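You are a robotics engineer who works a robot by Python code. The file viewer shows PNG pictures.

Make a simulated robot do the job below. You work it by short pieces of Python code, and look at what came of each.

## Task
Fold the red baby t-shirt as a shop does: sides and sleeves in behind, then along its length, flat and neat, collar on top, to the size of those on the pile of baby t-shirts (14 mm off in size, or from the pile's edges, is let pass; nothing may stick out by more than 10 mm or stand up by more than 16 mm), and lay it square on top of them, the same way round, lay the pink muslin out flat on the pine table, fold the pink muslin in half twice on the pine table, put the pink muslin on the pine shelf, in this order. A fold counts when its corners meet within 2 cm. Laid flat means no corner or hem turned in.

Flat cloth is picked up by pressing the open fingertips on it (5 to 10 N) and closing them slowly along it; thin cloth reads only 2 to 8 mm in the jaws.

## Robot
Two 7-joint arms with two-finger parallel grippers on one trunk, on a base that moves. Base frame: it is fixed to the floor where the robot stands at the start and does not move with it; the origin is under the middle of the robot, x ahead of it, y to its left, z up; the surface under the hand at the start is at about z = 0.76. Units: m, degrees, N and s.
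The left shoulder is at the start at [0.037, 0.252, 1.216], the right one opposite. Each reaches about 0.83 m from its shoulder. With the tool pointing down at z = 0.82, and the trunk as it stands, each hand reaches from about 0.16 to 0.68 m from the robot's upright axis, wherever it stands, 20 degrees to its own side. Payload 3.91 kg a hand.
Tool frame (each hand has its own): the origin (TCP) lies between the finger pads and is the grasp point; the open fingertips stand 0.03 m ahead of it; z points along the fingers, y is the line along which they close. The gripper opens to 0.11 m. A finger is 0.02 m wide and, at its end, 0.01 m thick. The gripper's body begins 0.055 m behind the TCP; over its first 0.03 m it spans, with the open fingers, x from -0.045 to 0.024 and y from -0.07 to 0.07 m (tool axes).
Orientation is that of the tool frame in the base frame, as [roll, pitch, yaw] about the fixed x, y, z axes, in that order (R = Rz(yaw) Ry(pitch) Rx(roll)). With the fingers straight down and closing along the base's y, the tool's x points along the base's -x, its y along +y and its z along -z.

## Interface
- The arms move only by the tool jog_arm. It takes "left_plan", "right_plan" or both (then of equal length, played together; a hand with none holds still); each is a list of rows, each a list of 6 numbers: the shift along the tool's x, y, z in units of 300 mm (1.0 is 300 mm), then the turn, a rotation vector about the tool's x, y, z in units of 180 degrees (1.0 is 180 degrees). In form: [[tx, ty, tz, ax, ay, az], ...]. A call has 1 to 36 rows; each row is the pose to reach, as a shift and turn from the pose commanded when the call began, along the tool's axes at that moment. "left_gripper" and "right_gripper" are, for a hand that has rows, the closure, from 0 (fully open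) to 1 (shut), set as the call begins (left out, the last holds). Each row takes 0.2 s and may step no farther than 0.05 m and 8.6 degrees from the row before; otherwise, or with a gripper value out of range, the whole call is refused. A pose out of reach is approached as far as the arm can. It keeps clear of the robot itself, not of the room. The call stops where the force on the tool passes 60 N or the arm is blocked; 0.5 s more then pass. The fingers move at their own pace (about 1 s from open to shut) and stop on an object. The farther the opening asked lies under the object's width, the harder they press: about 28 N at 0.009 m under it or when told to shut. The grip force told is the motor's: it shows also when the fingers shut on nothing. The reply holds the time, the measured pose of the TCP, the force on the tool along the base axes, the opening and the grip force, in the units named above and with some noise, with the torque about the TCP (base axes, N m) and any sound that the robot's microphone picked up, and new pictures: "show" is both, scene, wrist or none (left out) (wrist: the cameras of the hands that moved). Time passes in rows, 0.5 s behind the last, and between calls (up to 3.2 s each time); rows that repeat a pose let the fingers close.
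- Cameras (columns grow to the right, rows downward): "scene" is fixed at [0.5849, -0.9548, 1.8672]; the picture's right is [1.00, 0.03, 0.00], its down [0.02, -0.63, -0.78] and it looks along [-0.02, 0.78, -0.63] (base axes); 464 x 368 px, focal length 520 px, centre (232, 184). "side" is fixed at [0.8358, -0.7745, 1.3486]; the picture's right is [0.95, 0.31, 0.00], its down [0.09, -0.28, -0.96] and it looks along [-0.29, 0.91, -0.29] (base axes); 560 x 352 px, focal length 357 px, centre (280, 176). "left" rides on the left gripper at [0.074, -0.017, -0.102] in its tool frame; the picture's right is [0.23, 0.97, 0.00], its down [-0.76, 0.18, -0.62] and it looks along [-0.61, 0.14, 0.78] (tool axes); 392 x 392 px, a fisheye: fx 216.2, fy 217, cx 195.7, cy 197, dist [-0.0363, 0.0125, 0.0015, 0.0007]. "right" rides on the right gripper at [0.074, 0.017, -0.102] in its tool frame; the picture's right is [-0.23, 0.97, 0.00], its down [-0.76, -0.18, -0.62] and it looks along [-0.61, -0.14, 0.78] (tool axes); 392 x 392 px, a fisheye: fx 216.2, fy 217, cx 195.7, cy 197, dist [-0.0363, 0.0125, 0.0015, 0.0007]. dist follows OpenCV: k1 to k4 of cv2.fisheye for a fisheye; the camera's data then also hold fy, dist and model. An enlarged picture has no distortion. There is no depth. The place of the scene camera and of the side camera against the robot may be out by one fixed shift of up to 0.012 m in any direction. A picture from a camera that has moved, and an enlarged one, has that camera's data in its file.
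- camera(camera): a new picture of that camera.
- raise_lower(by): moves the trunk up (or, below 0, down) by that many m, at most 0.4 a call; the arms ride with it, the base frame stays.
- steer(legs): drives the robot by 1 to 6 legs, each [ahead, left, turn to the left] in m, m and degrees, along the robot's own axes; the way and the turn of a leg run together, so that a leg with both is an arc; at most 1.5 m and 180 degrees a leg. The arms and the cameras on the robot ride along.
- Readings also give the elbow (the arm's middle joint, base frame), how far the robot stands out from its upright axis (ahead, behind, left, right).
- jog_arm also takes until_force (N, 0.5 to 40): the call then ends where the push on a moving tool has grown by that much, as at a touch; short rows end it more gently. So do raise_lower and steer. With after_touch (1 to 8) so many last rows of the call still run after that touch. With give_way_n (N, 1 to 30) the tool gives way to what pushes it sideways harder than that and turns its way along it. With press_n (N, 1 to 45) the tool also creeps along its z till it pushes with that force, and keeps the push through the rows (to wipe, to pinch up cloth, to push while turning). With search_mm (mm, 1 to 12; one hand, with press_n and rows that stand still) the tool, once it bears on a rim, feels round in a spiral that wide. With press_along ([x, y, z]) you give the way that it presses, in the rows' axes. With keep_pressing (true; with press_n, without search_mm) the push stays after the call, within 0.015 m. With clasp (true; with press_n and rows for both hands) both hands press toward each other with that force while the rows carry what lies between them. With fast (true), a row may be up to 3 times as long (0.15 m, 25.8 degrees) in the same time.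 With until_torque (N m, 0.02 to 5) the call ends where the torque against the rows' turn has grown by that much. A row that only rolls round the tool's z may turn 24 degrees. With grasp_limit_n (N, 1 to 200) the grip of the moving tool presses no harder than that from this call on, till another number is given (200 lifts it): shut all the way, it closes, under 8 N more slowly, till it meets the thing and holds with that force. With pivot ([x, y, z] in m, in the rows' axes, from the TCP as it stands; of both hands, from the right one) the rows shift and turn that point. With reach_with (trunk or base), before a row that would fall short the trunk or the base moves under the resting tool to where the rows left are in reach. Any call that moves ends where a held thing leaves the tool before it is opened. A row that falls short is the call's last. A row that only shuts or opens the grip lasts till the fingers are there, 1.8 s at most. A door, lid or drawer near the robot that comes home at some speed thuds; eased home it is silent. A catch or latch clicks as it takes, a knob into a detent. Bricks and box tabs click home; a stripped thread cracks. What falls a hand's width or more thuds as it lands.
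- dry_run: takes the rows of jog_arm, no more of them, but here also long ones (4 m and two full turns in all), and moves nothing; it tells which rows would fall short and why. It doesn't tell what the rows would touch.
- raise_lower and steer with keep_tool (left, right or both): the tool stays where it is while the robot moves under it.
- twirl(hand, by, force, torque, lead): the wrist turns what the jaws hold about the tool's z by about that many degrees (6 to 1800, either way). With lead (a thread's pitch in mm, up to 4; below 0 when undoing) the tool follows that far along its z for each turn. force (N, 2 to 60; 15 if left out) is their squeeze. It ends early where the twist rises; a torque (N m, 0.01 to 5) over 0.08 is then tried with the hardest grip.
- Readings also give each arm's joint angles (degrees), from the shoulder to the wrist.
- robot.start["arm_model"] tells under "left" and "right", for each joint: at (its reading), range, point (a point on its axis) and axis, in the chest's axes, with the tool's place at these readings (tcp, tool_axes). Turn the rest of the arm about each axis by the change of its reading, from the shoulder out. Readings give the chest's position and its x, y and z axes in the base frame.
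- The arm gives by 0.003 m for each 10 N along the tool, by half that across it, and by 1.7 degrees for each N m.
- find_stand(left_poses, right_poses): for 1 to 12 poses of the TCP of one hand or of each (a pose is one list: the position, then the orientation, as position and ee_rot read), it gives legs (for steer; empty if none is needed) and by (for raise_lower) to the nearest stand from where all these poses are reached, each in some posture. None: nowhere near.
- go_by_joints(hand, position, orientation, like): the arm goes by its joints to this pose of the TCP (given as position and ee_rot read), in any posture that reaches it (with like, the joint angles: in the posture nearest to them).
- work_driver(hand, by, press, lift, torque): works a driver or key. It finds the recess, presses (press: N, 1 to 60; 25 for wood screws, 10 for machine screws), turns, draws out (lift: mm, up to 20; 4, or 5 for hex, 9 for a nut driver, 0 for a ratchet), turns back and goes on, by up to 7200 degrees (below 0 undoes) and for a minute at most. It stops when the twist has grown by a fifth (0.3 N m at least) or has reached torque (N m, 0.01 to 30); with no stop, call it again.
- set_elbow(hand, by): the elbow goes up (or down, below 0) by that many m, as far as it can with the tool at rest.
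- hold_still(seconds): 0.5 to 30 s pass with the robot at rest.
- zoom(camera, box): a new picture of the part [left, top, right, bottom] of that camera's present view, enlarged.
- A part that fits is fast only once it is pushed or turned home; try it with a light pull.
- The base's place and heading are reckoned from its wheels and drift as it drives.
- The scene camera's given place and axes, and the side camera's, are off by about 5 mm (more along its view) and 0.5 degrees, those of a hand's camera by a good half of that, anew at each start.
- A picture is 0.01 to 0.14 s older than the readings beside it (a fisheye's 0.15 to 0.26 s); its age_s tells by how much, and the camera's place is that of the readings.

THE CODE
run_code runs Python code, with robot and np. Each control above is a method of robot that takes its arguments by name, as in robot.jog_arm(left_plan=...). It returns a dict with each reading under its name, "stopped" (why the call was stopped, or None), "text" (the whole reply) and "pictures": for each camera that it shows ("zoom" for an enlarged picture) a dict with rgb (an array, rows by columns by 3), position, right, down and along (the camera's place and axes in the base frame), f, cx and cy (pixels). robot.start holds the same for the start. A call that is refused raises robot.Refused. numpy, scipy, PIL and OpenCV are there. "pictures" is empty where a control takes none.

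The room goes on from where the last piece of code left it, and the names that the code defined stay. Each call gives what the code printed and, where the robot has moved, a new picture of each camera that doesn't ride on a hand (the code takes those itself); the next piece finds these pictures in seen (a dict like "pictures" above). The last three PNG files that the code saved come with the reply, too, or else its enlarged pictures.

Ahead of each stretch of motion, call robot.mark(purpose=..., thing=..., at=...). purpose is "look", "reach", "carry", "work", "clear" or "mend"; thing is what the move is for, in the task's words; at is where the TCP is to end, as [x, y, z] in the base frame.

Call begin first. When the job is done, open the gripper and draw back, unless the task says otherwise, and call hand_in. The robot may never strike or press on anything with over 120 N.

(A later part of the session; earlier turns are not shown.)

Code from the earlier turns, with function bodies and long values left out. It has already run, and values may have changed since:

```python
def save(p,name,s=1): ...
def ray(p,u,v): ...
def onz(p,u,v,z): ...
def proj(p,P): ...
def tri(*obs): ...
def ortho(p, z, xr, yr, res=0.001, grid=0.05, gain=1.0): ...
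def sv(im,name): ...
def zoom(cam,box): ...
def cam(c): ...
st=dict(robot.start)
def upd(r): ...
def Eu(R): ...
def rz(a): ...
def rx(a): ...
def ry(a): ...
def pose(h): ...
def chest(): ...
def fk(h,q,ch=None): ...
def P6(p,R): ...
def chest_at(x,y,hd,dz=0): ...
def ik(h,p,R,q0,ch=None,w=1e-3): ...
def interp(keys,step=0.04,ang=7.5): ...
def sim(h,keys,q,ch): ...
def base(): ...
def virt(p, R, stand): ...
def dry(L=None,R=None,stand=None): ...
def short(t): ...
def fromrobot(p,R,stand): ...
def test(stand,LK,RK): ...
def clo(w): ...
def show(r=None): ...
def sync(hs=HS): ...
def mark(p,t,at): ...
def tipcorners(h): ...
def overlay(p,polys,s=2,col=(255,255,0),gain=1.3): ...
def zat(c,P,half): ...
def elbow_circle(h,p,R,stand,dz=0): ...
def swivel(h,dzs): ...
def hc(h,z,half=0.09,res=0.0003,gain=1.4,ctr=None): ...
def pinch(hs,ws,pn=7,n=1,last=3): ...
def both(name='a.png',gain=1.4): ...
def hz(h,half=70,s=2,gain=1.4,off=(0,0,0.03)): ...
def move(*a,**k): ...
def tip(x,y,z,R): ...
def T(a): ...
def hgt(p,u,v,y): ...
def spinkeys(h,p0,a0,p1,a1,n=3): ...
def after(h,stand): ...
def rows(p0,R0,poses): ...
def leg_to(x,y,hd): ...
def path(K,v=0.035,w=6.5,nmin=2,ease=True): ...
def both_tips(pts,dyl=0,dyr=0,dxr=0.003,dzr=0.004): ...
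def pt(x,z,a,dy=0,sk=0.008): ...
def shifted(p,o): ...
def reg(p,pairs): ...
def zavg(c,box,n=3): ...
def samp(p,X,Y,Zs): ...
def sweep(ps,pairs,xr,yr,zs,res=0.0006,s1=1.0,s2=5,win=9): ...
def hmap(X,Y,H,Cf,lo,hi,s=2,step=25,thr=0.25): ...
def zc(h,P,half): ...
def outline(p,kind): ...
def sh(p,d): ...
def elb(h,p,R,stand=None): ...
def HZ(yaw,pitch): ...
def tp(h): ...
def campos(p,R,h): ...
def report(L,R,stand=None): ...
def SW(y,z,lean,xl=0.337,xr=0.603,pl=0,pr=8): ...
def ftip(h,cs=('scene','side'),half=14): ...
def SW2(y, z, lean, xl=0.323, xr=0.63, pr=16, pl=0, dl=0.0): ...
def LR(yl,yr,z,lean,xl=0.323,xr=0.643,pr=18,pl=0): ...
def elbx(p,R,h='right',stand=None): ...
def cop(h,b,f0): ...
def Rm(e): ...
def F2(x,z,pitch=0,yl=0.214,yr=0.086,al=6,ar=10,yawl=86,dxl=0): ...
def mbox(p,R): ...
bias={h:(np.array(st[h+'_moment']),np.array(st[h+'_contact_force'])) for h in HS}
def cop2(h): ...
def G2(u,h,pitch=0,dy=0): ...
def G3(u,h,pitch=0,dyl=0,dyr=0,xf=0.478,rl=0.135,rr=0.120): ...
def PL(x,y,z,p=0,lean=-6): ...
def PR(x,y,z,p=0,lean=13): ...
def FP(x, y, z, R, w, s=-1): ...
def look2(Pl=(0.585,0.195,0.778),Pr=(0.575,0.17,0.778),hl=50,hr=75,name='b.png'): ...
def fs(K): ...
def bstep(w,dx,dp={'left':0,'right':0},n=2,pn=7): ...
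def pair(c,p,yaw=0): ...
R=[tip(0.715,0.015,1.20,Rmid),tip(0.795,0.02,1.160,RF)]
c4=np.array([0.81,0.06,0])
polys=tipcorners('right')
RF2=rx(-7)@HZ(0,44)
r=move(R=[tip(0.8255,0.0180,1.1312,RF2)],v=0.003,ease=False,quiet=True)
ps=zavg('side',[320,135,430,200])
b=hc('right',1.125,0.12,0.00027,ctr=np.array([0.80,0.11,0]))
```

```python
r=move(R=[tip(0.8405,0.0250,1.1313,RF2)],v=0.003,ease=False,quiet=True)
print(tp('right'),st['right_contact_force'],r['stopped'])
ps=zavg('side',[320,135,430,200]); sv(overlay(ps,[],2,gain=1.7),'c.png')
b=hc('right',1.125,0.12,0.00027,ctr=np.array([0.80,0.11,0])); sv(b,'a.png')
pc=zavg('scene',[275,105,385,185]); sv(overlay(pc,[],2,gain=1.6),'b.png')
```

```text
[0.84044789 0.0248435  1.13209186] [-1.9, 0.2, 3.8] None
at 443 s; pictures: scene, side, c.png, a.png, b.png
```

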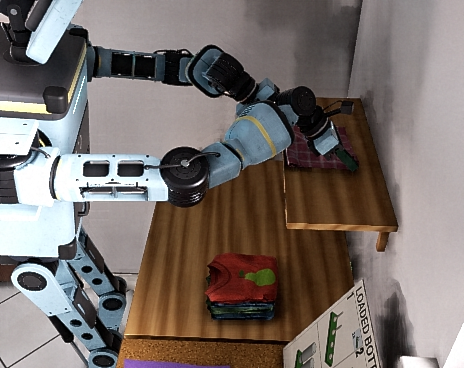

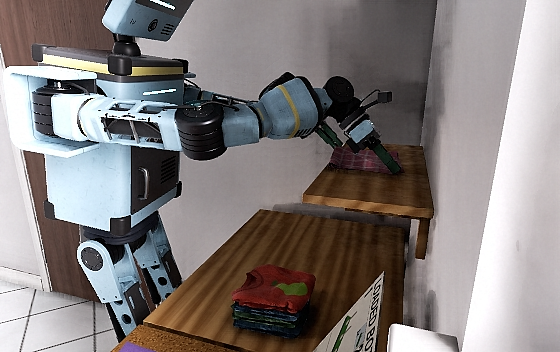

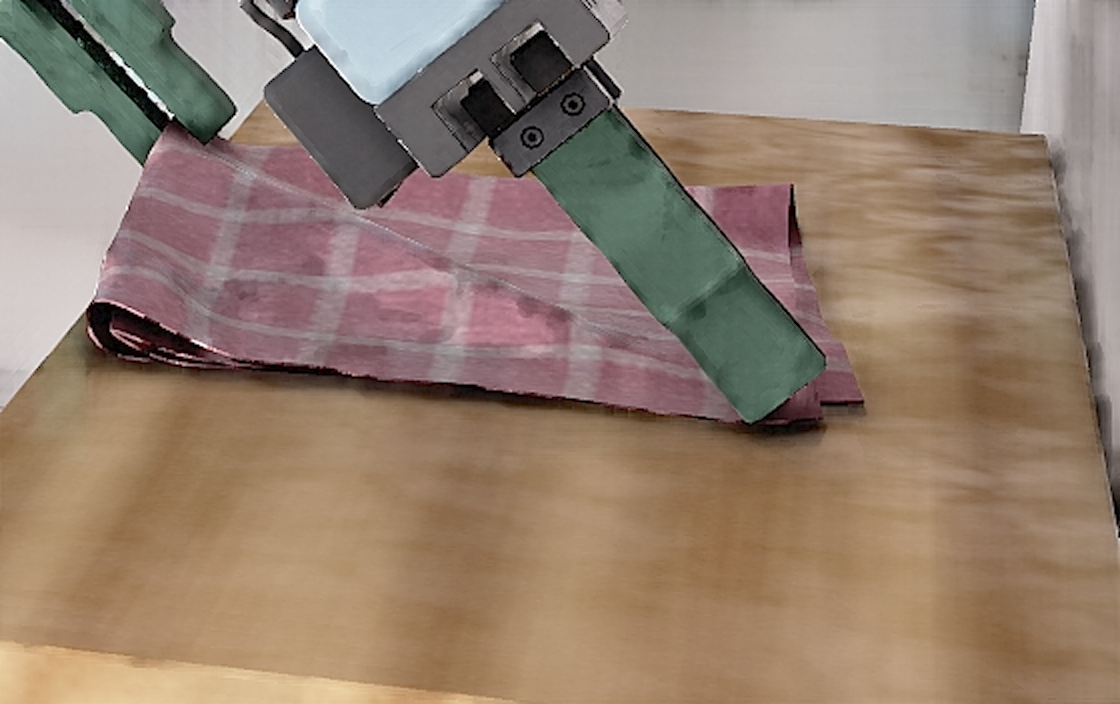

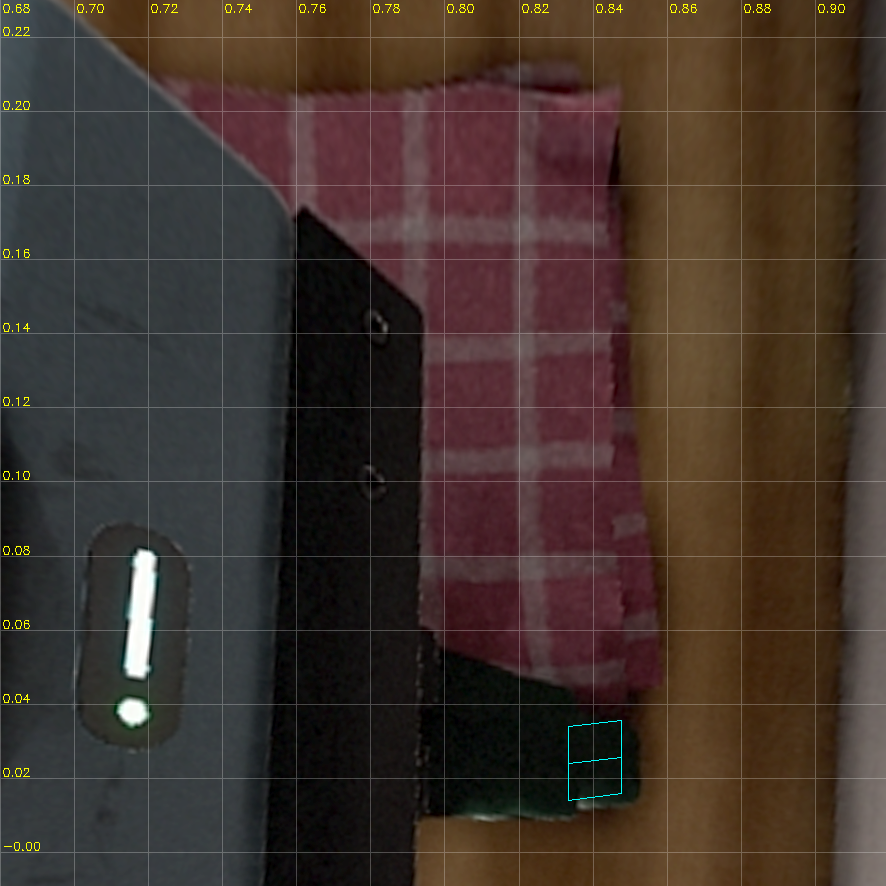

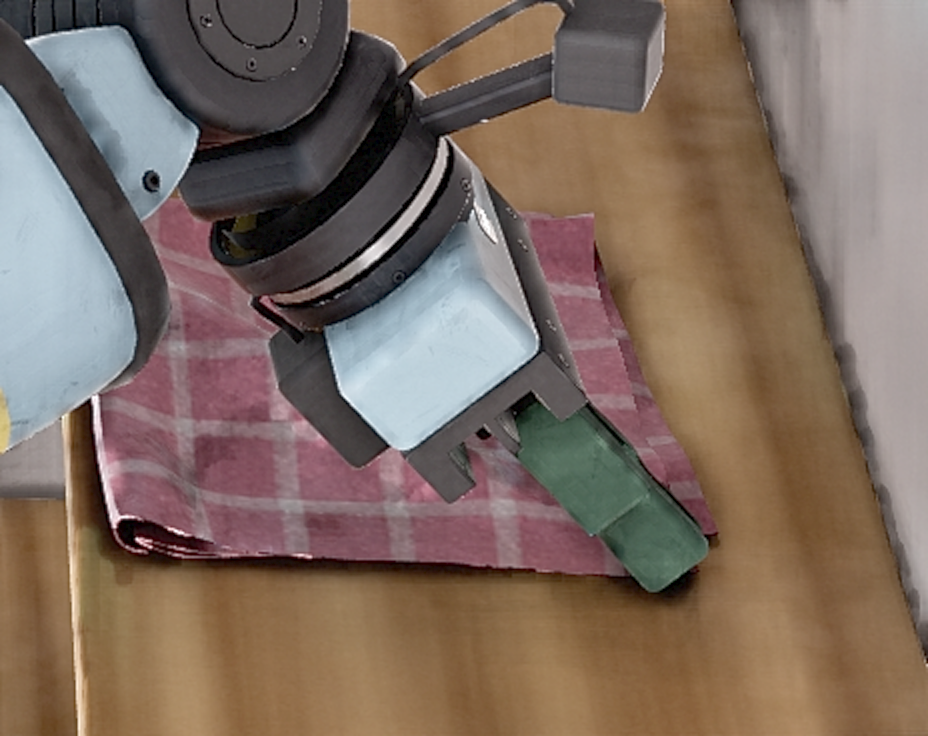

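```python
r=move(R=[tip(0.8405,0.0330,1.1315,RF2)],v=0.002,ease=False,quiet=True)
print(tp('right'),st['right_contact_force'],r['stopped'])
b0=hc('right',1.125,0.12,0.00027,ctr=np.array([0.80,0.11,0]))
mark('clear','pink muslin',tip(0.815,0.035,1.165,RF2)[0])
r=move(R=[tip(0.8395,0.0330,1.142,RF2),tip(0.812,0.035,1.168,RF2)],v=0.01,quiet=True)
ps=zavg('side',[320,135,430,200]); sv(overlay(ps,[],2,gain=1.7),'c.png')
b=hc('right',1.125,0.12,0.00027,ctr=np.array([0.80,0.11,0])); sv(np.hstack([b0,b]),'a.png')
pc=zavg('scene',[275,105,385,185]); sv(overlay(pc,[],2,gain=1.6),'b.png')
```

```text
[0.84072192 0.03230038 1.13186962] [-1.2, -0.6, 5.2] None
at 446 s; pictures: scene, side, c.png, a.png, b.png
```

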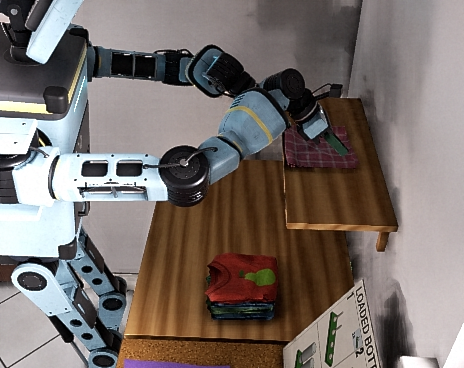

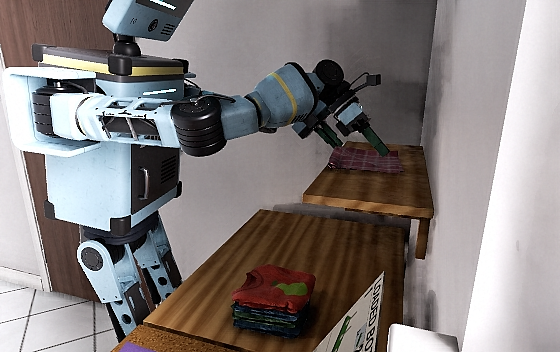

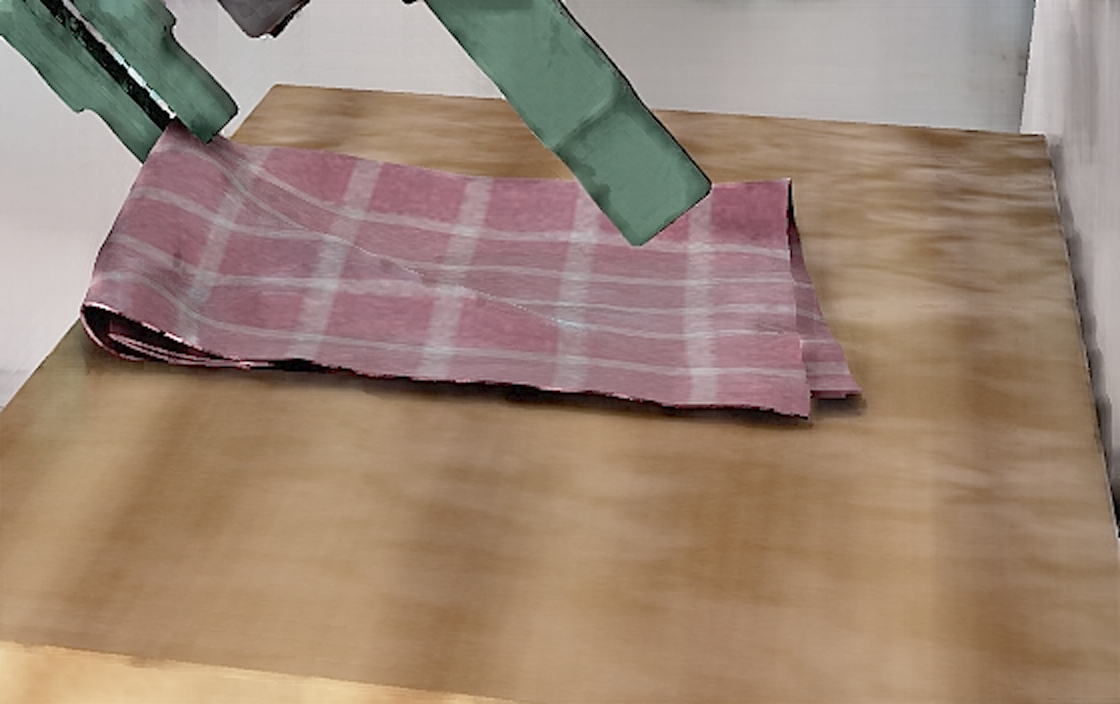

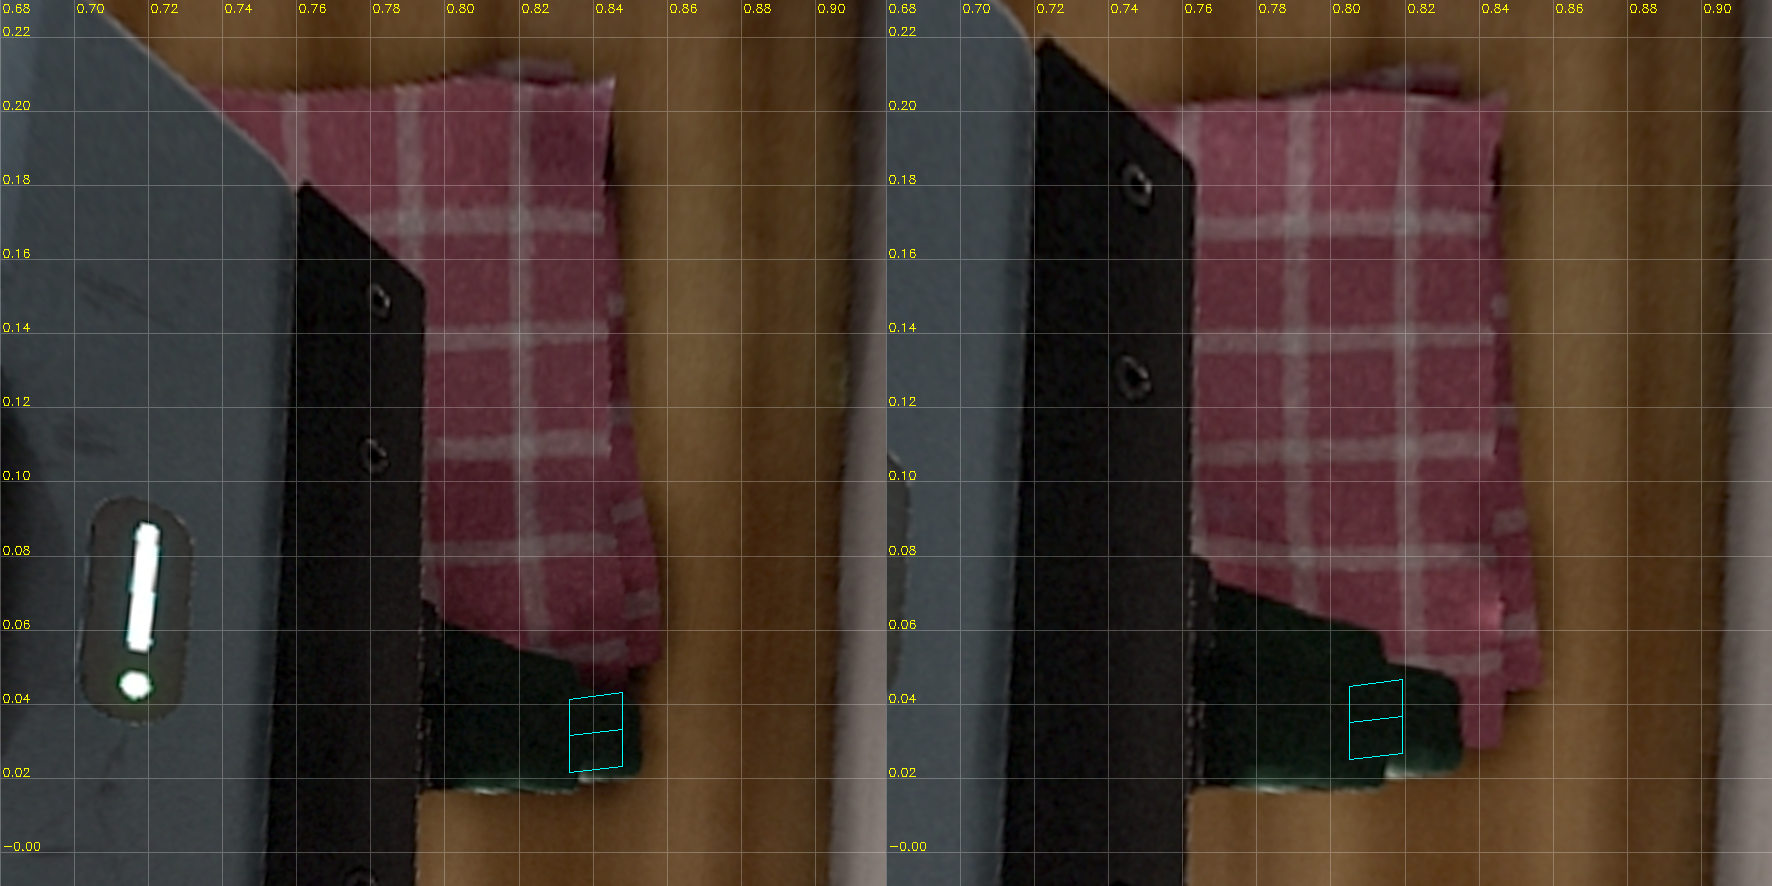

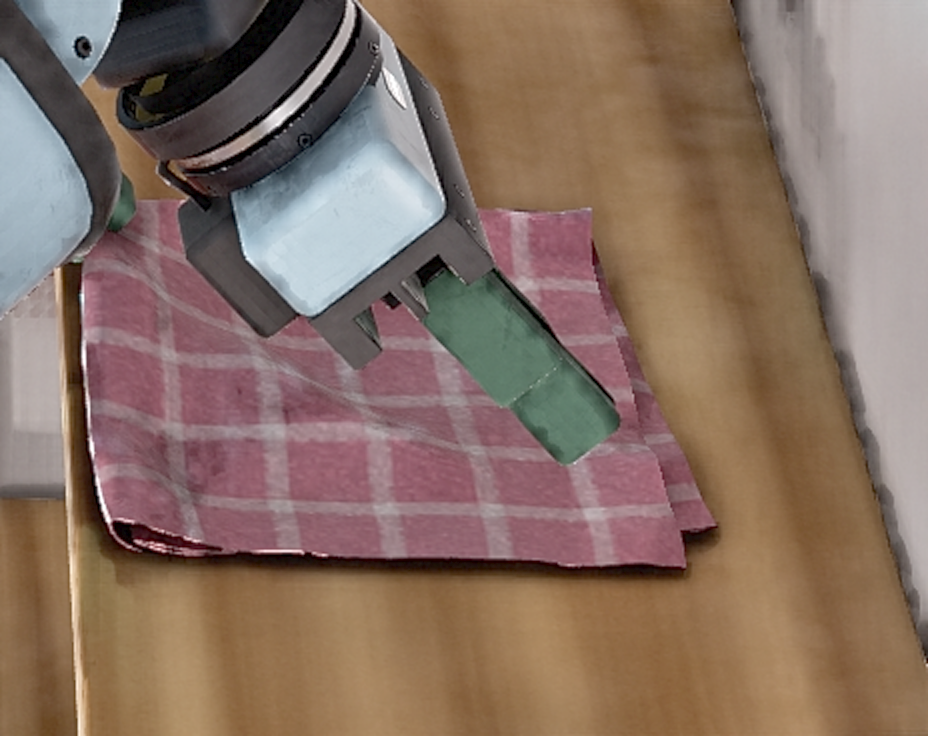

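```python
p0,R0=pose('left'); t0=tp('left')
L=[tip(*(t0+[0,0,0.004]),R0),tip(*(t0-0.028*R0[:,2]+[0,0,0.004]),R0),tip(0.648,0.20,1.195,R0)]
print([elb('left',*k) for k in L])
mark('clear','pink muslin',L[-1][0])
r=move(L=L[:2],v=0.008,gl=0.02,quiet=True)
r=move(L=L[2:],v=0.015)
ps=zavg('side',[320,135,430,200]); sv(overlay(ps,[],2,gain=1.7),'c.png')
b=hc('right',1.125,0.12,0.00027,ctr=np.array([0.80,0.11,0])); a=hc('left',1.122,0.12,0.00027,ctr=np.array([0.78,0.13,0])); sv(np.hstack([a,b]),'a.png')
look2(Pl=(0.77,0.19,1.125),hl=50,Pr=(0.845,0.045,1.125),hr=30)
```

```text
[(0.477, 0.452), (0.459, 0.461), (0.437, 0.489)]
left [0.6265, 0.2018, 1.216] [133.6, 4.1, 90.0] F [-0.8, 0.7, -0.9] w 0.0199 g 0.0 elb [0.376, 0.454, 1.1931] q [83.5, 22.1, -55.9, 105.2, -139.3, 96.5, 148.9]
right [0.7915, 0.0381, 1.1875] [170.6, -43.4, 6.6] F [-1.2, 0.6, 0.4] w 0.0 g 21.8 elb [0.46, -0.166, 1.242] q [93.4, 8.0, -66.4, 59.0, -143.9, 83.0, 47.0]
t 449.7 base [0.0954, 0.0685, 5.8] chest [0.0815, 0.0687, 1.2594] out [0.72, 0.28, 0.43, 0.35] stopped None
left joints allow a turn about the tool's z of: [350.0, -40.0]
stops so far: 1
at 450 s; pictures: scene, side, c.png, a.png, b.png
```

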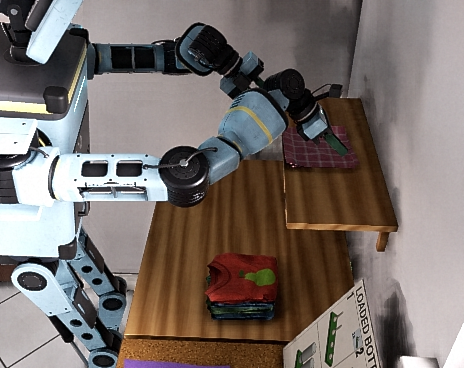

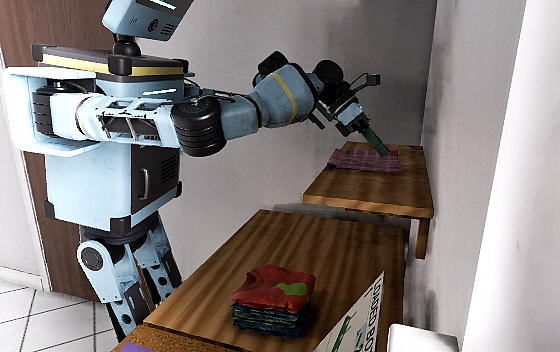

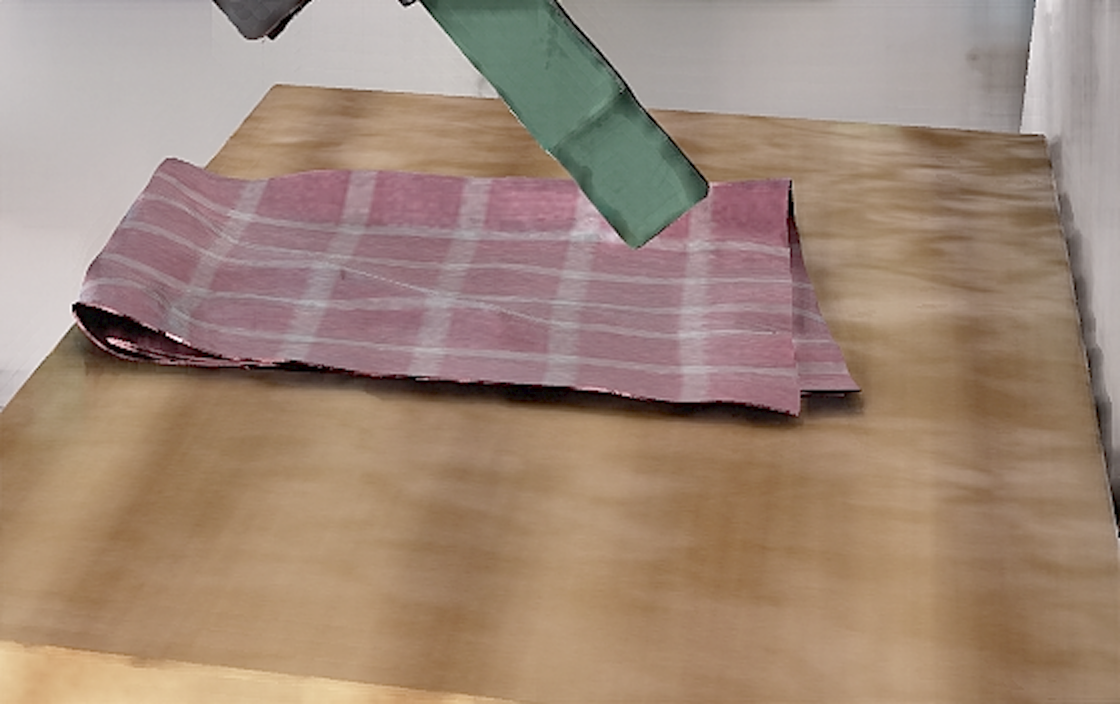

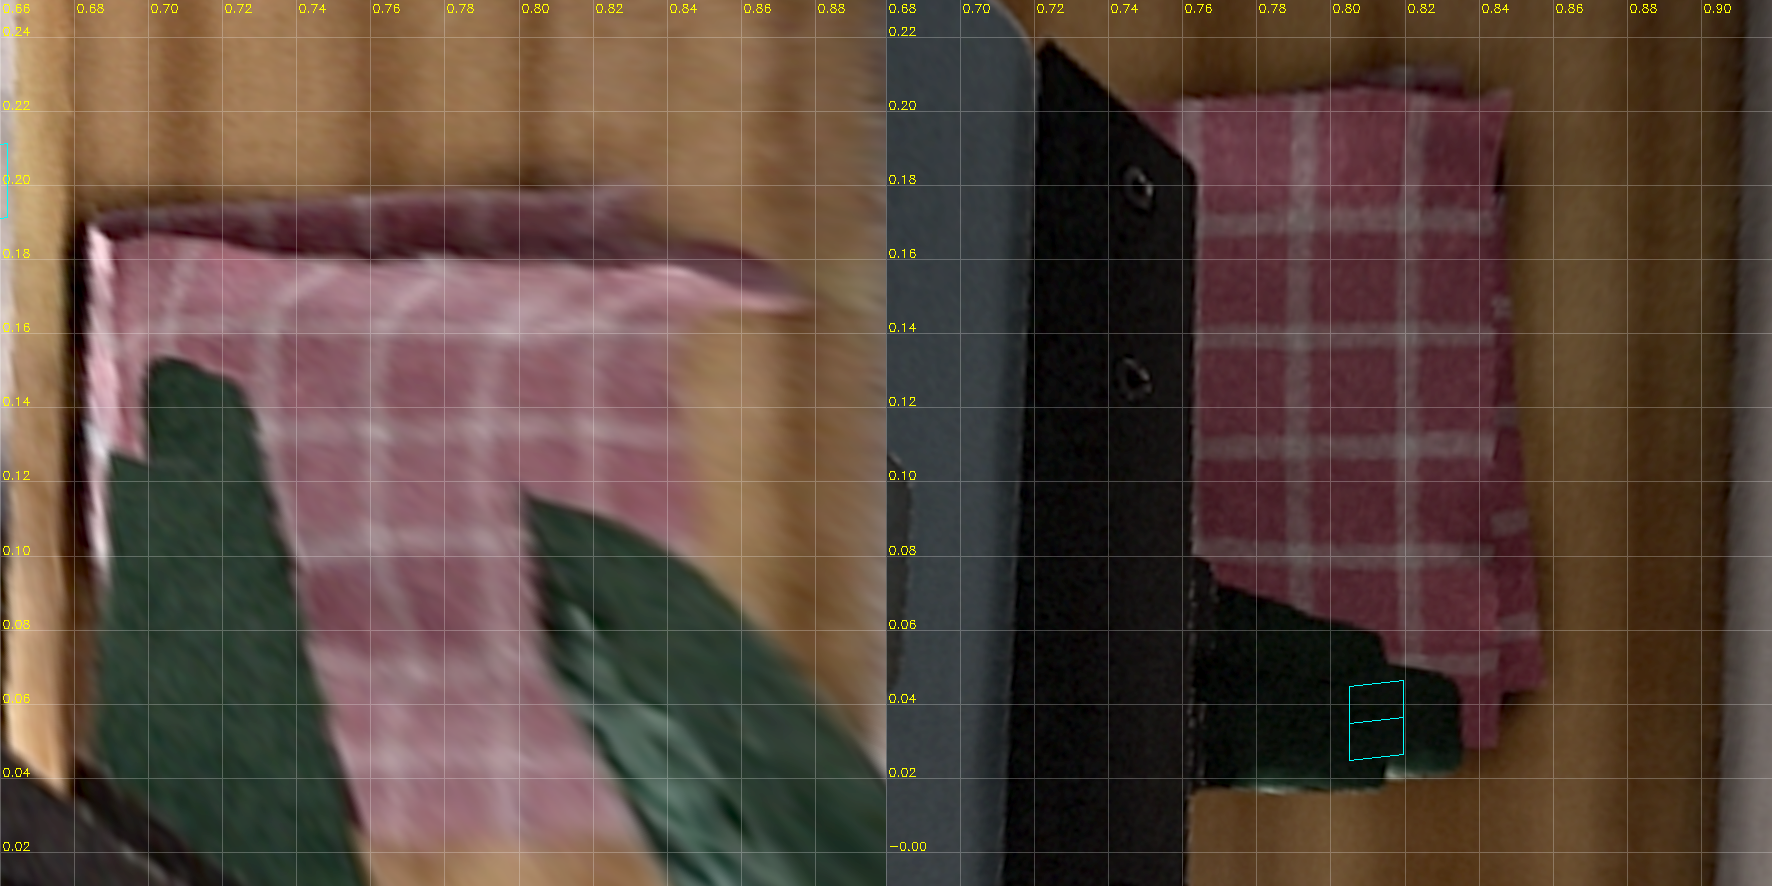

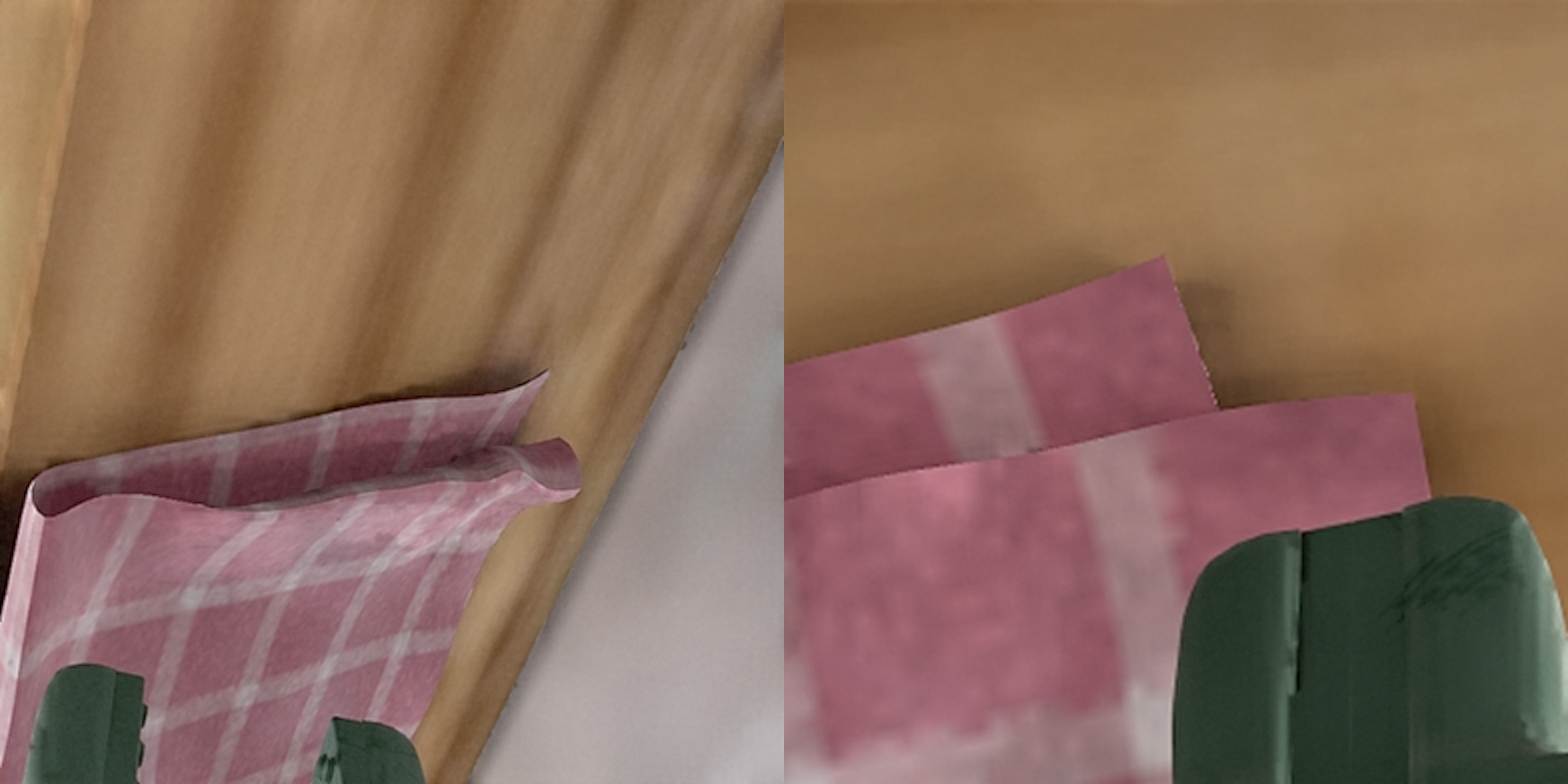

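```python
RS=rz(12)@rx(0.5)@HZ(0,50)
R=[tip(0.830,0.075,1.168,rz(8)@HZ(0,48)),tip(0.848,0.104,1.150,RS)]
print([elb('right',*k)[0] for k in R])
mark('mend','pink muslin',tip(0.848,0.104,1.135,RS)[0])
r=move(R=R,v=0.014,gr=0.083,hold=1)
bias['right']=(np.array(st['right_moment']),np.array(st['right_contact_force']))
b=hc('right',1.127,0.11,0.00025,ctr=np.array([0.81,0.11,0])); sv(b,'a.png')
ps=zavg('side',[350,130,430,190]); sv(overlay(ps,[],2,gain=1.7),'c.png')
```

```text
[0.593, 0.611]
left [0.6264, 0.202, 1.2157] [133.6, 4.1, 90.1] F [-0.7, 0.7, -0.6] w 0.0199 g 0.0 elb [0.376, 0.454, 1.1931] q [83.5, 22.1, -55.9, 105.3, -139.3, 96.5, 149.0]
right [0.8257, 0.0992, 1.1696] [-179.1, -49.8, 11.1] F [-1.3, 0.5, 0.6] w 0.0829 g 0.0 elb [0.4559, -0.1303, 1.2319] q [91.5, 1.8, -64.3, 46.5, -141.7, 62.2, 38.6]
t 451.8 base [0.0954, 0.0685, 5.8] chest [0.0814, 0.0688, 1.2594] out [0.76, 0.28, 0.43, 0.32] stopped None
right joints allow a turn about the tool's z of: [140.0, -220.0]
stops so far: 1
at 452 s; pictures: scene, side, a.png, c.png
```

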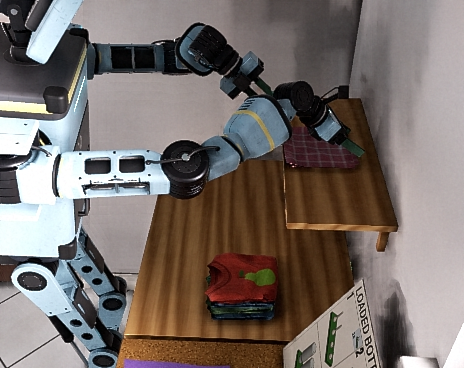

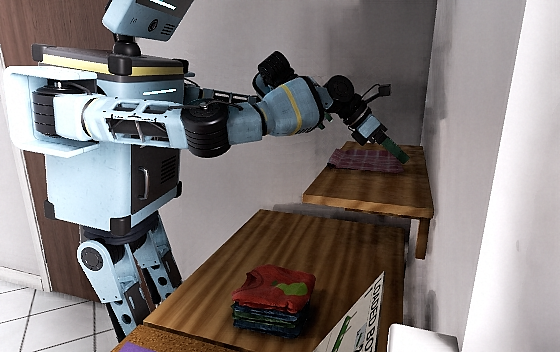

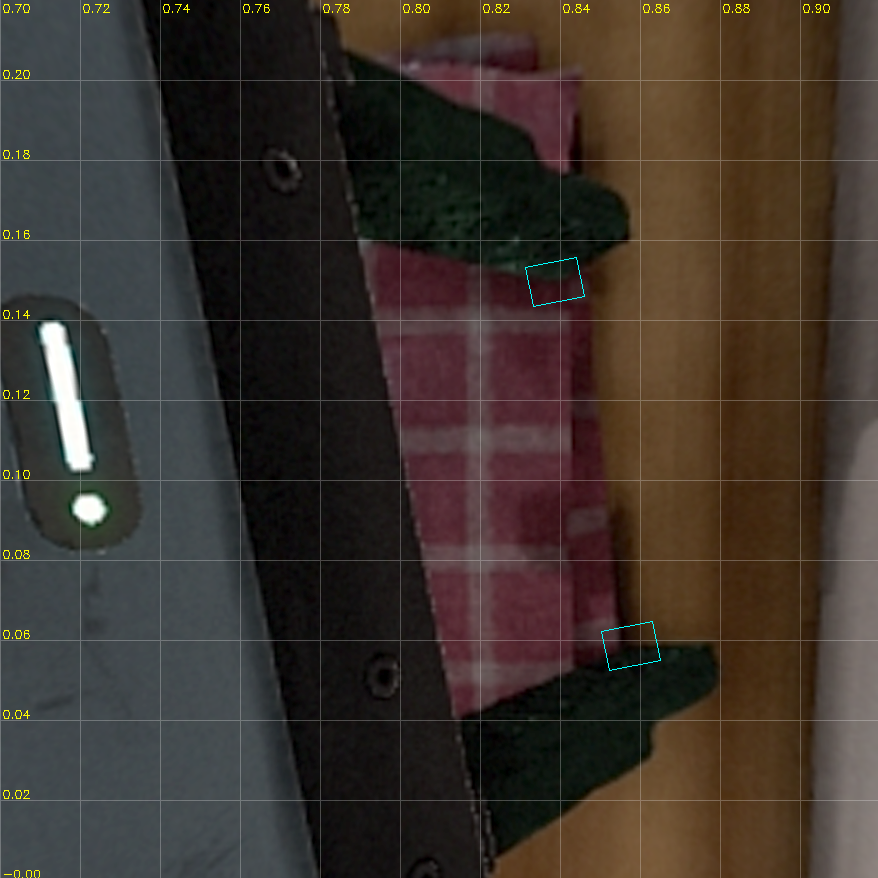

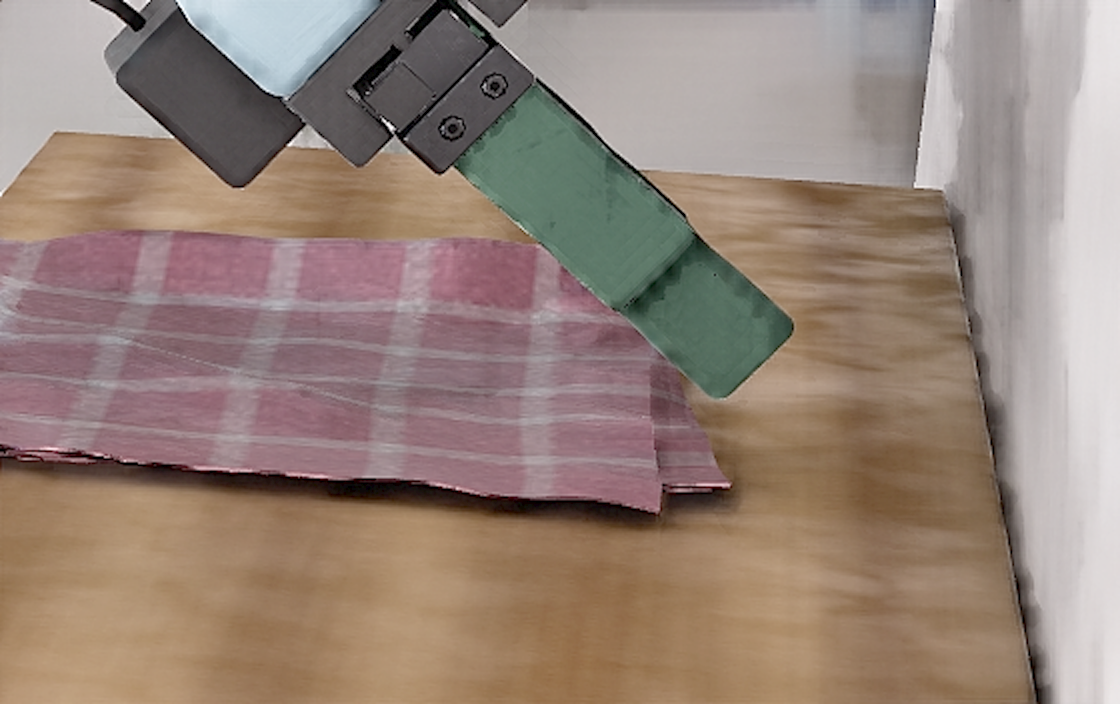

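```python
r=move(R=[tip(0.8437,0.103,1.141,RS),tip(0.8437,0.103,1.126,RS)],v=0.003,until_force=5,ease=False,quiet=True)
t=tp('right'); print(t,r['stopped'])
r=move(R=[tip(t[0],t[1],t[2]-0.001,RS)],v=0.003,hold=1,quiet=True)
print(tp('right'),cop2('right'))
b=hc('right',1.126,0.11,0.00025,ctr=np.array([0.81,0.11,0])); sv(b,'a.png')
ps=zavg('side',[350,130,430,190]); sv(overlay(ps,[],2,gain=1.7),'c.png')
```

```text
[0.84337838 0.10291572 1.13442001] stopped in row 9 (right hand): the force on the tool changed by as much as was asked; the commanded pose now lies on the row's line, as far along as the tool got
[0.84326311 0.10301372 1.13415757] (-0.0151, 0.0339, array([ 1.1, -0.1,  3.9]))
at 455 s; pictures: scene, side, a.png, c.png
```

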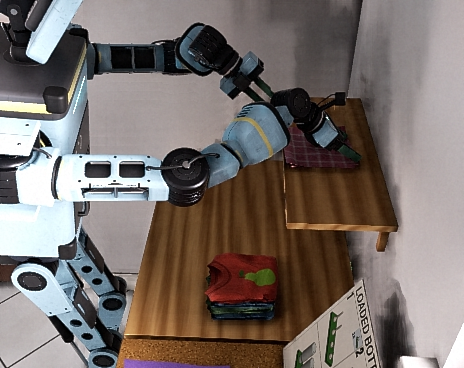

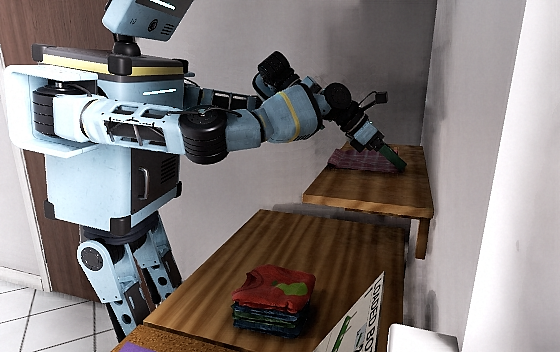

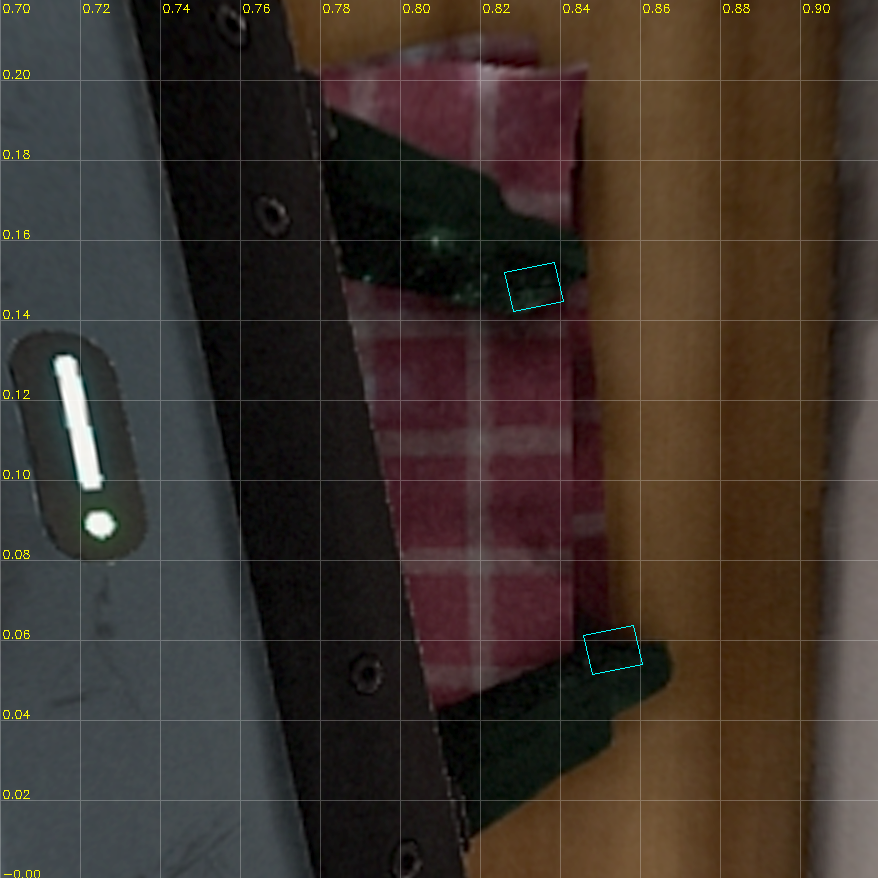

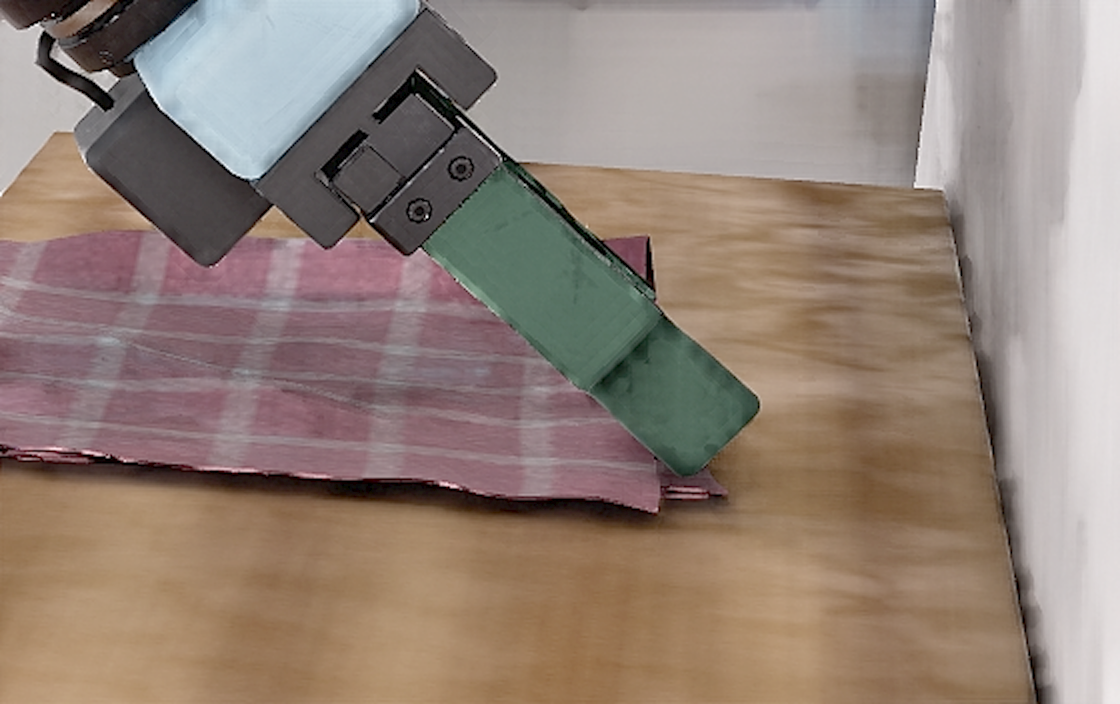

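```python
RS2=rz(12)@rx(1.3)@HZ(0,50)
z1=t[2]-0.0016
r=move(R=[tip(t[0],t[1],z1,RS2)],v=0.003,hold=1,quiet=True)
print(tp('right'),cop2('right'))
c=cop2('right')
if abs(c[1])<0.022 and c[2][2]>2.5:
    for w in (0.091,0.099):
        r=move(R=[tip(t[0],t[1],z1,RS2)],gr=w,nmin=1,quiet=True,check=False); print(st['right_gripper_width'],cop2('right'))
b=hc('right',1.126,0.11,0.00025,ctr=np.array([0.81,0.11,0])); sv(b,'a.png')
ps=zavg('side',[350,130,430,190]); sv(overlay(ps,[],2,gain=1.7),'c.png')
pc=zavg('scene',[275,105,385,185]); sv(overlay(pc,[],2,gain=1.6),'b.png')
```

```text
[0.84338052 0.10320636 1.13388583] (-0.0007, -0.0123, array([-0.6, -0.5,  5.6]))
0.0906 (-0.001, -0.0185, array([1.2, 1.3, 6.4]))
0.0987 (-0.002, -0.0246, array([-0.6,  0.7,  7.4]))
at 459 s; pictures: scene, side, a.png, c.png, b.png
```

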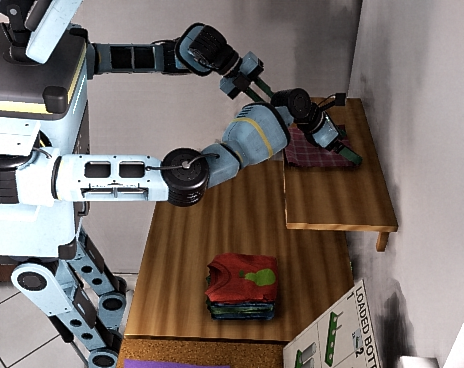

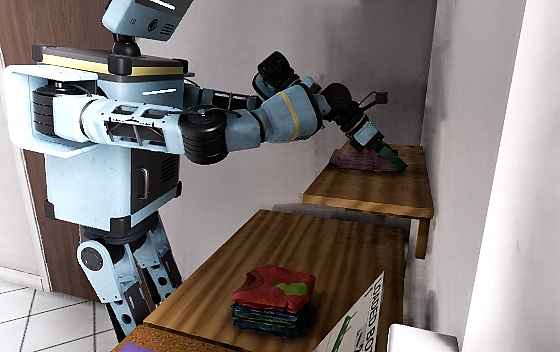

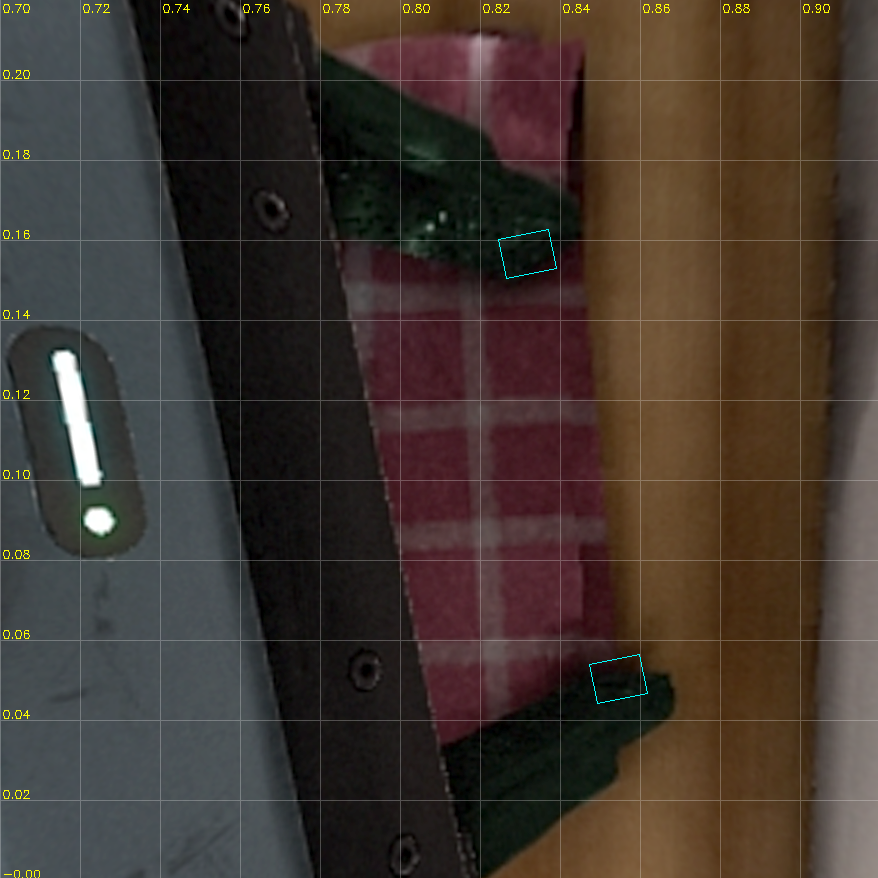

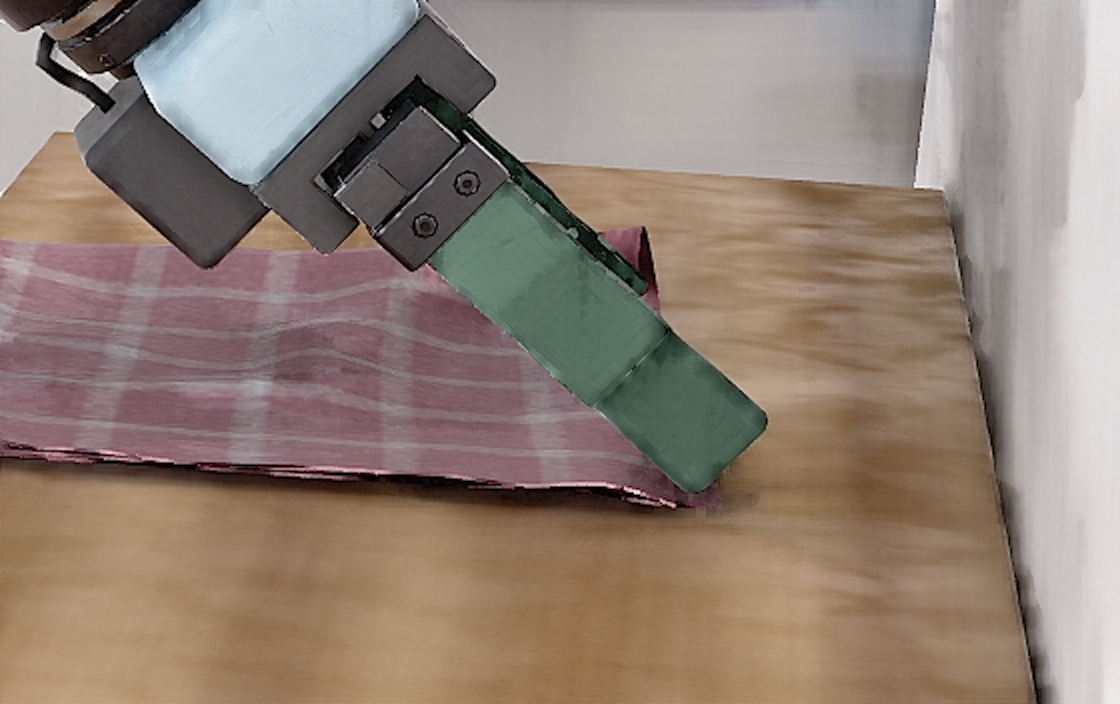

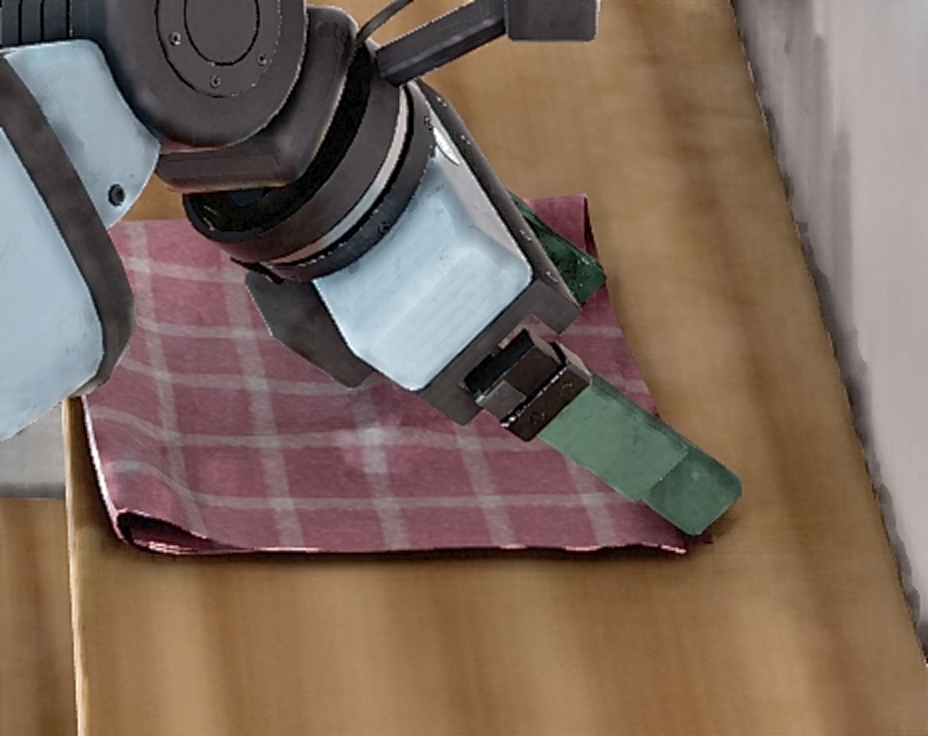

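```python
RS3=rz(12)@rx(1.1)@HZ(0,50)
mark('carry','pink muslin',tip(t[0]+0.014,t[1],z1,RS3)[0])
r=move(R=[tip(t[0]+0.014,t[1],z1+0.0001,RS3)],gr=0.103,v=0.003,ease=False,quiet=True)
print(tp('right'),st['right_gripper_width'],cop2('right'))
if r is not None:
    mark('clear','pink muslin',tip(0.80,0.09,1.19,RS3)[0])
    r=move(R=[tip(t[0]+0.0135,t[1],z1+0.014,RS3),tip(0.80,0.095,1.19,rz(8)@HZ(0,46))],v=0.012,quiet=True)
b=hc('right',1.126,0.12,0.00027,ctr=np.array([0.80,0.11,0])); sv(b,'a.png')
ps=zavg('side',[320,135,430,200]); sv(overlay(ps,[],2,gain=1.7),'c.png')
pc=zavg('scene',[275,105,385,185]); sv(overlay(pc,[],2,gain=1.6),'b.png')
```

```text
[0.85606623 0.10272818 1.13366498] 0.1026 (-0.0084, -0.0173, array([-2.1, -0.3,  9.3]))
at 463 s; pictures: scene, side, a.png, c.png, b.png
```

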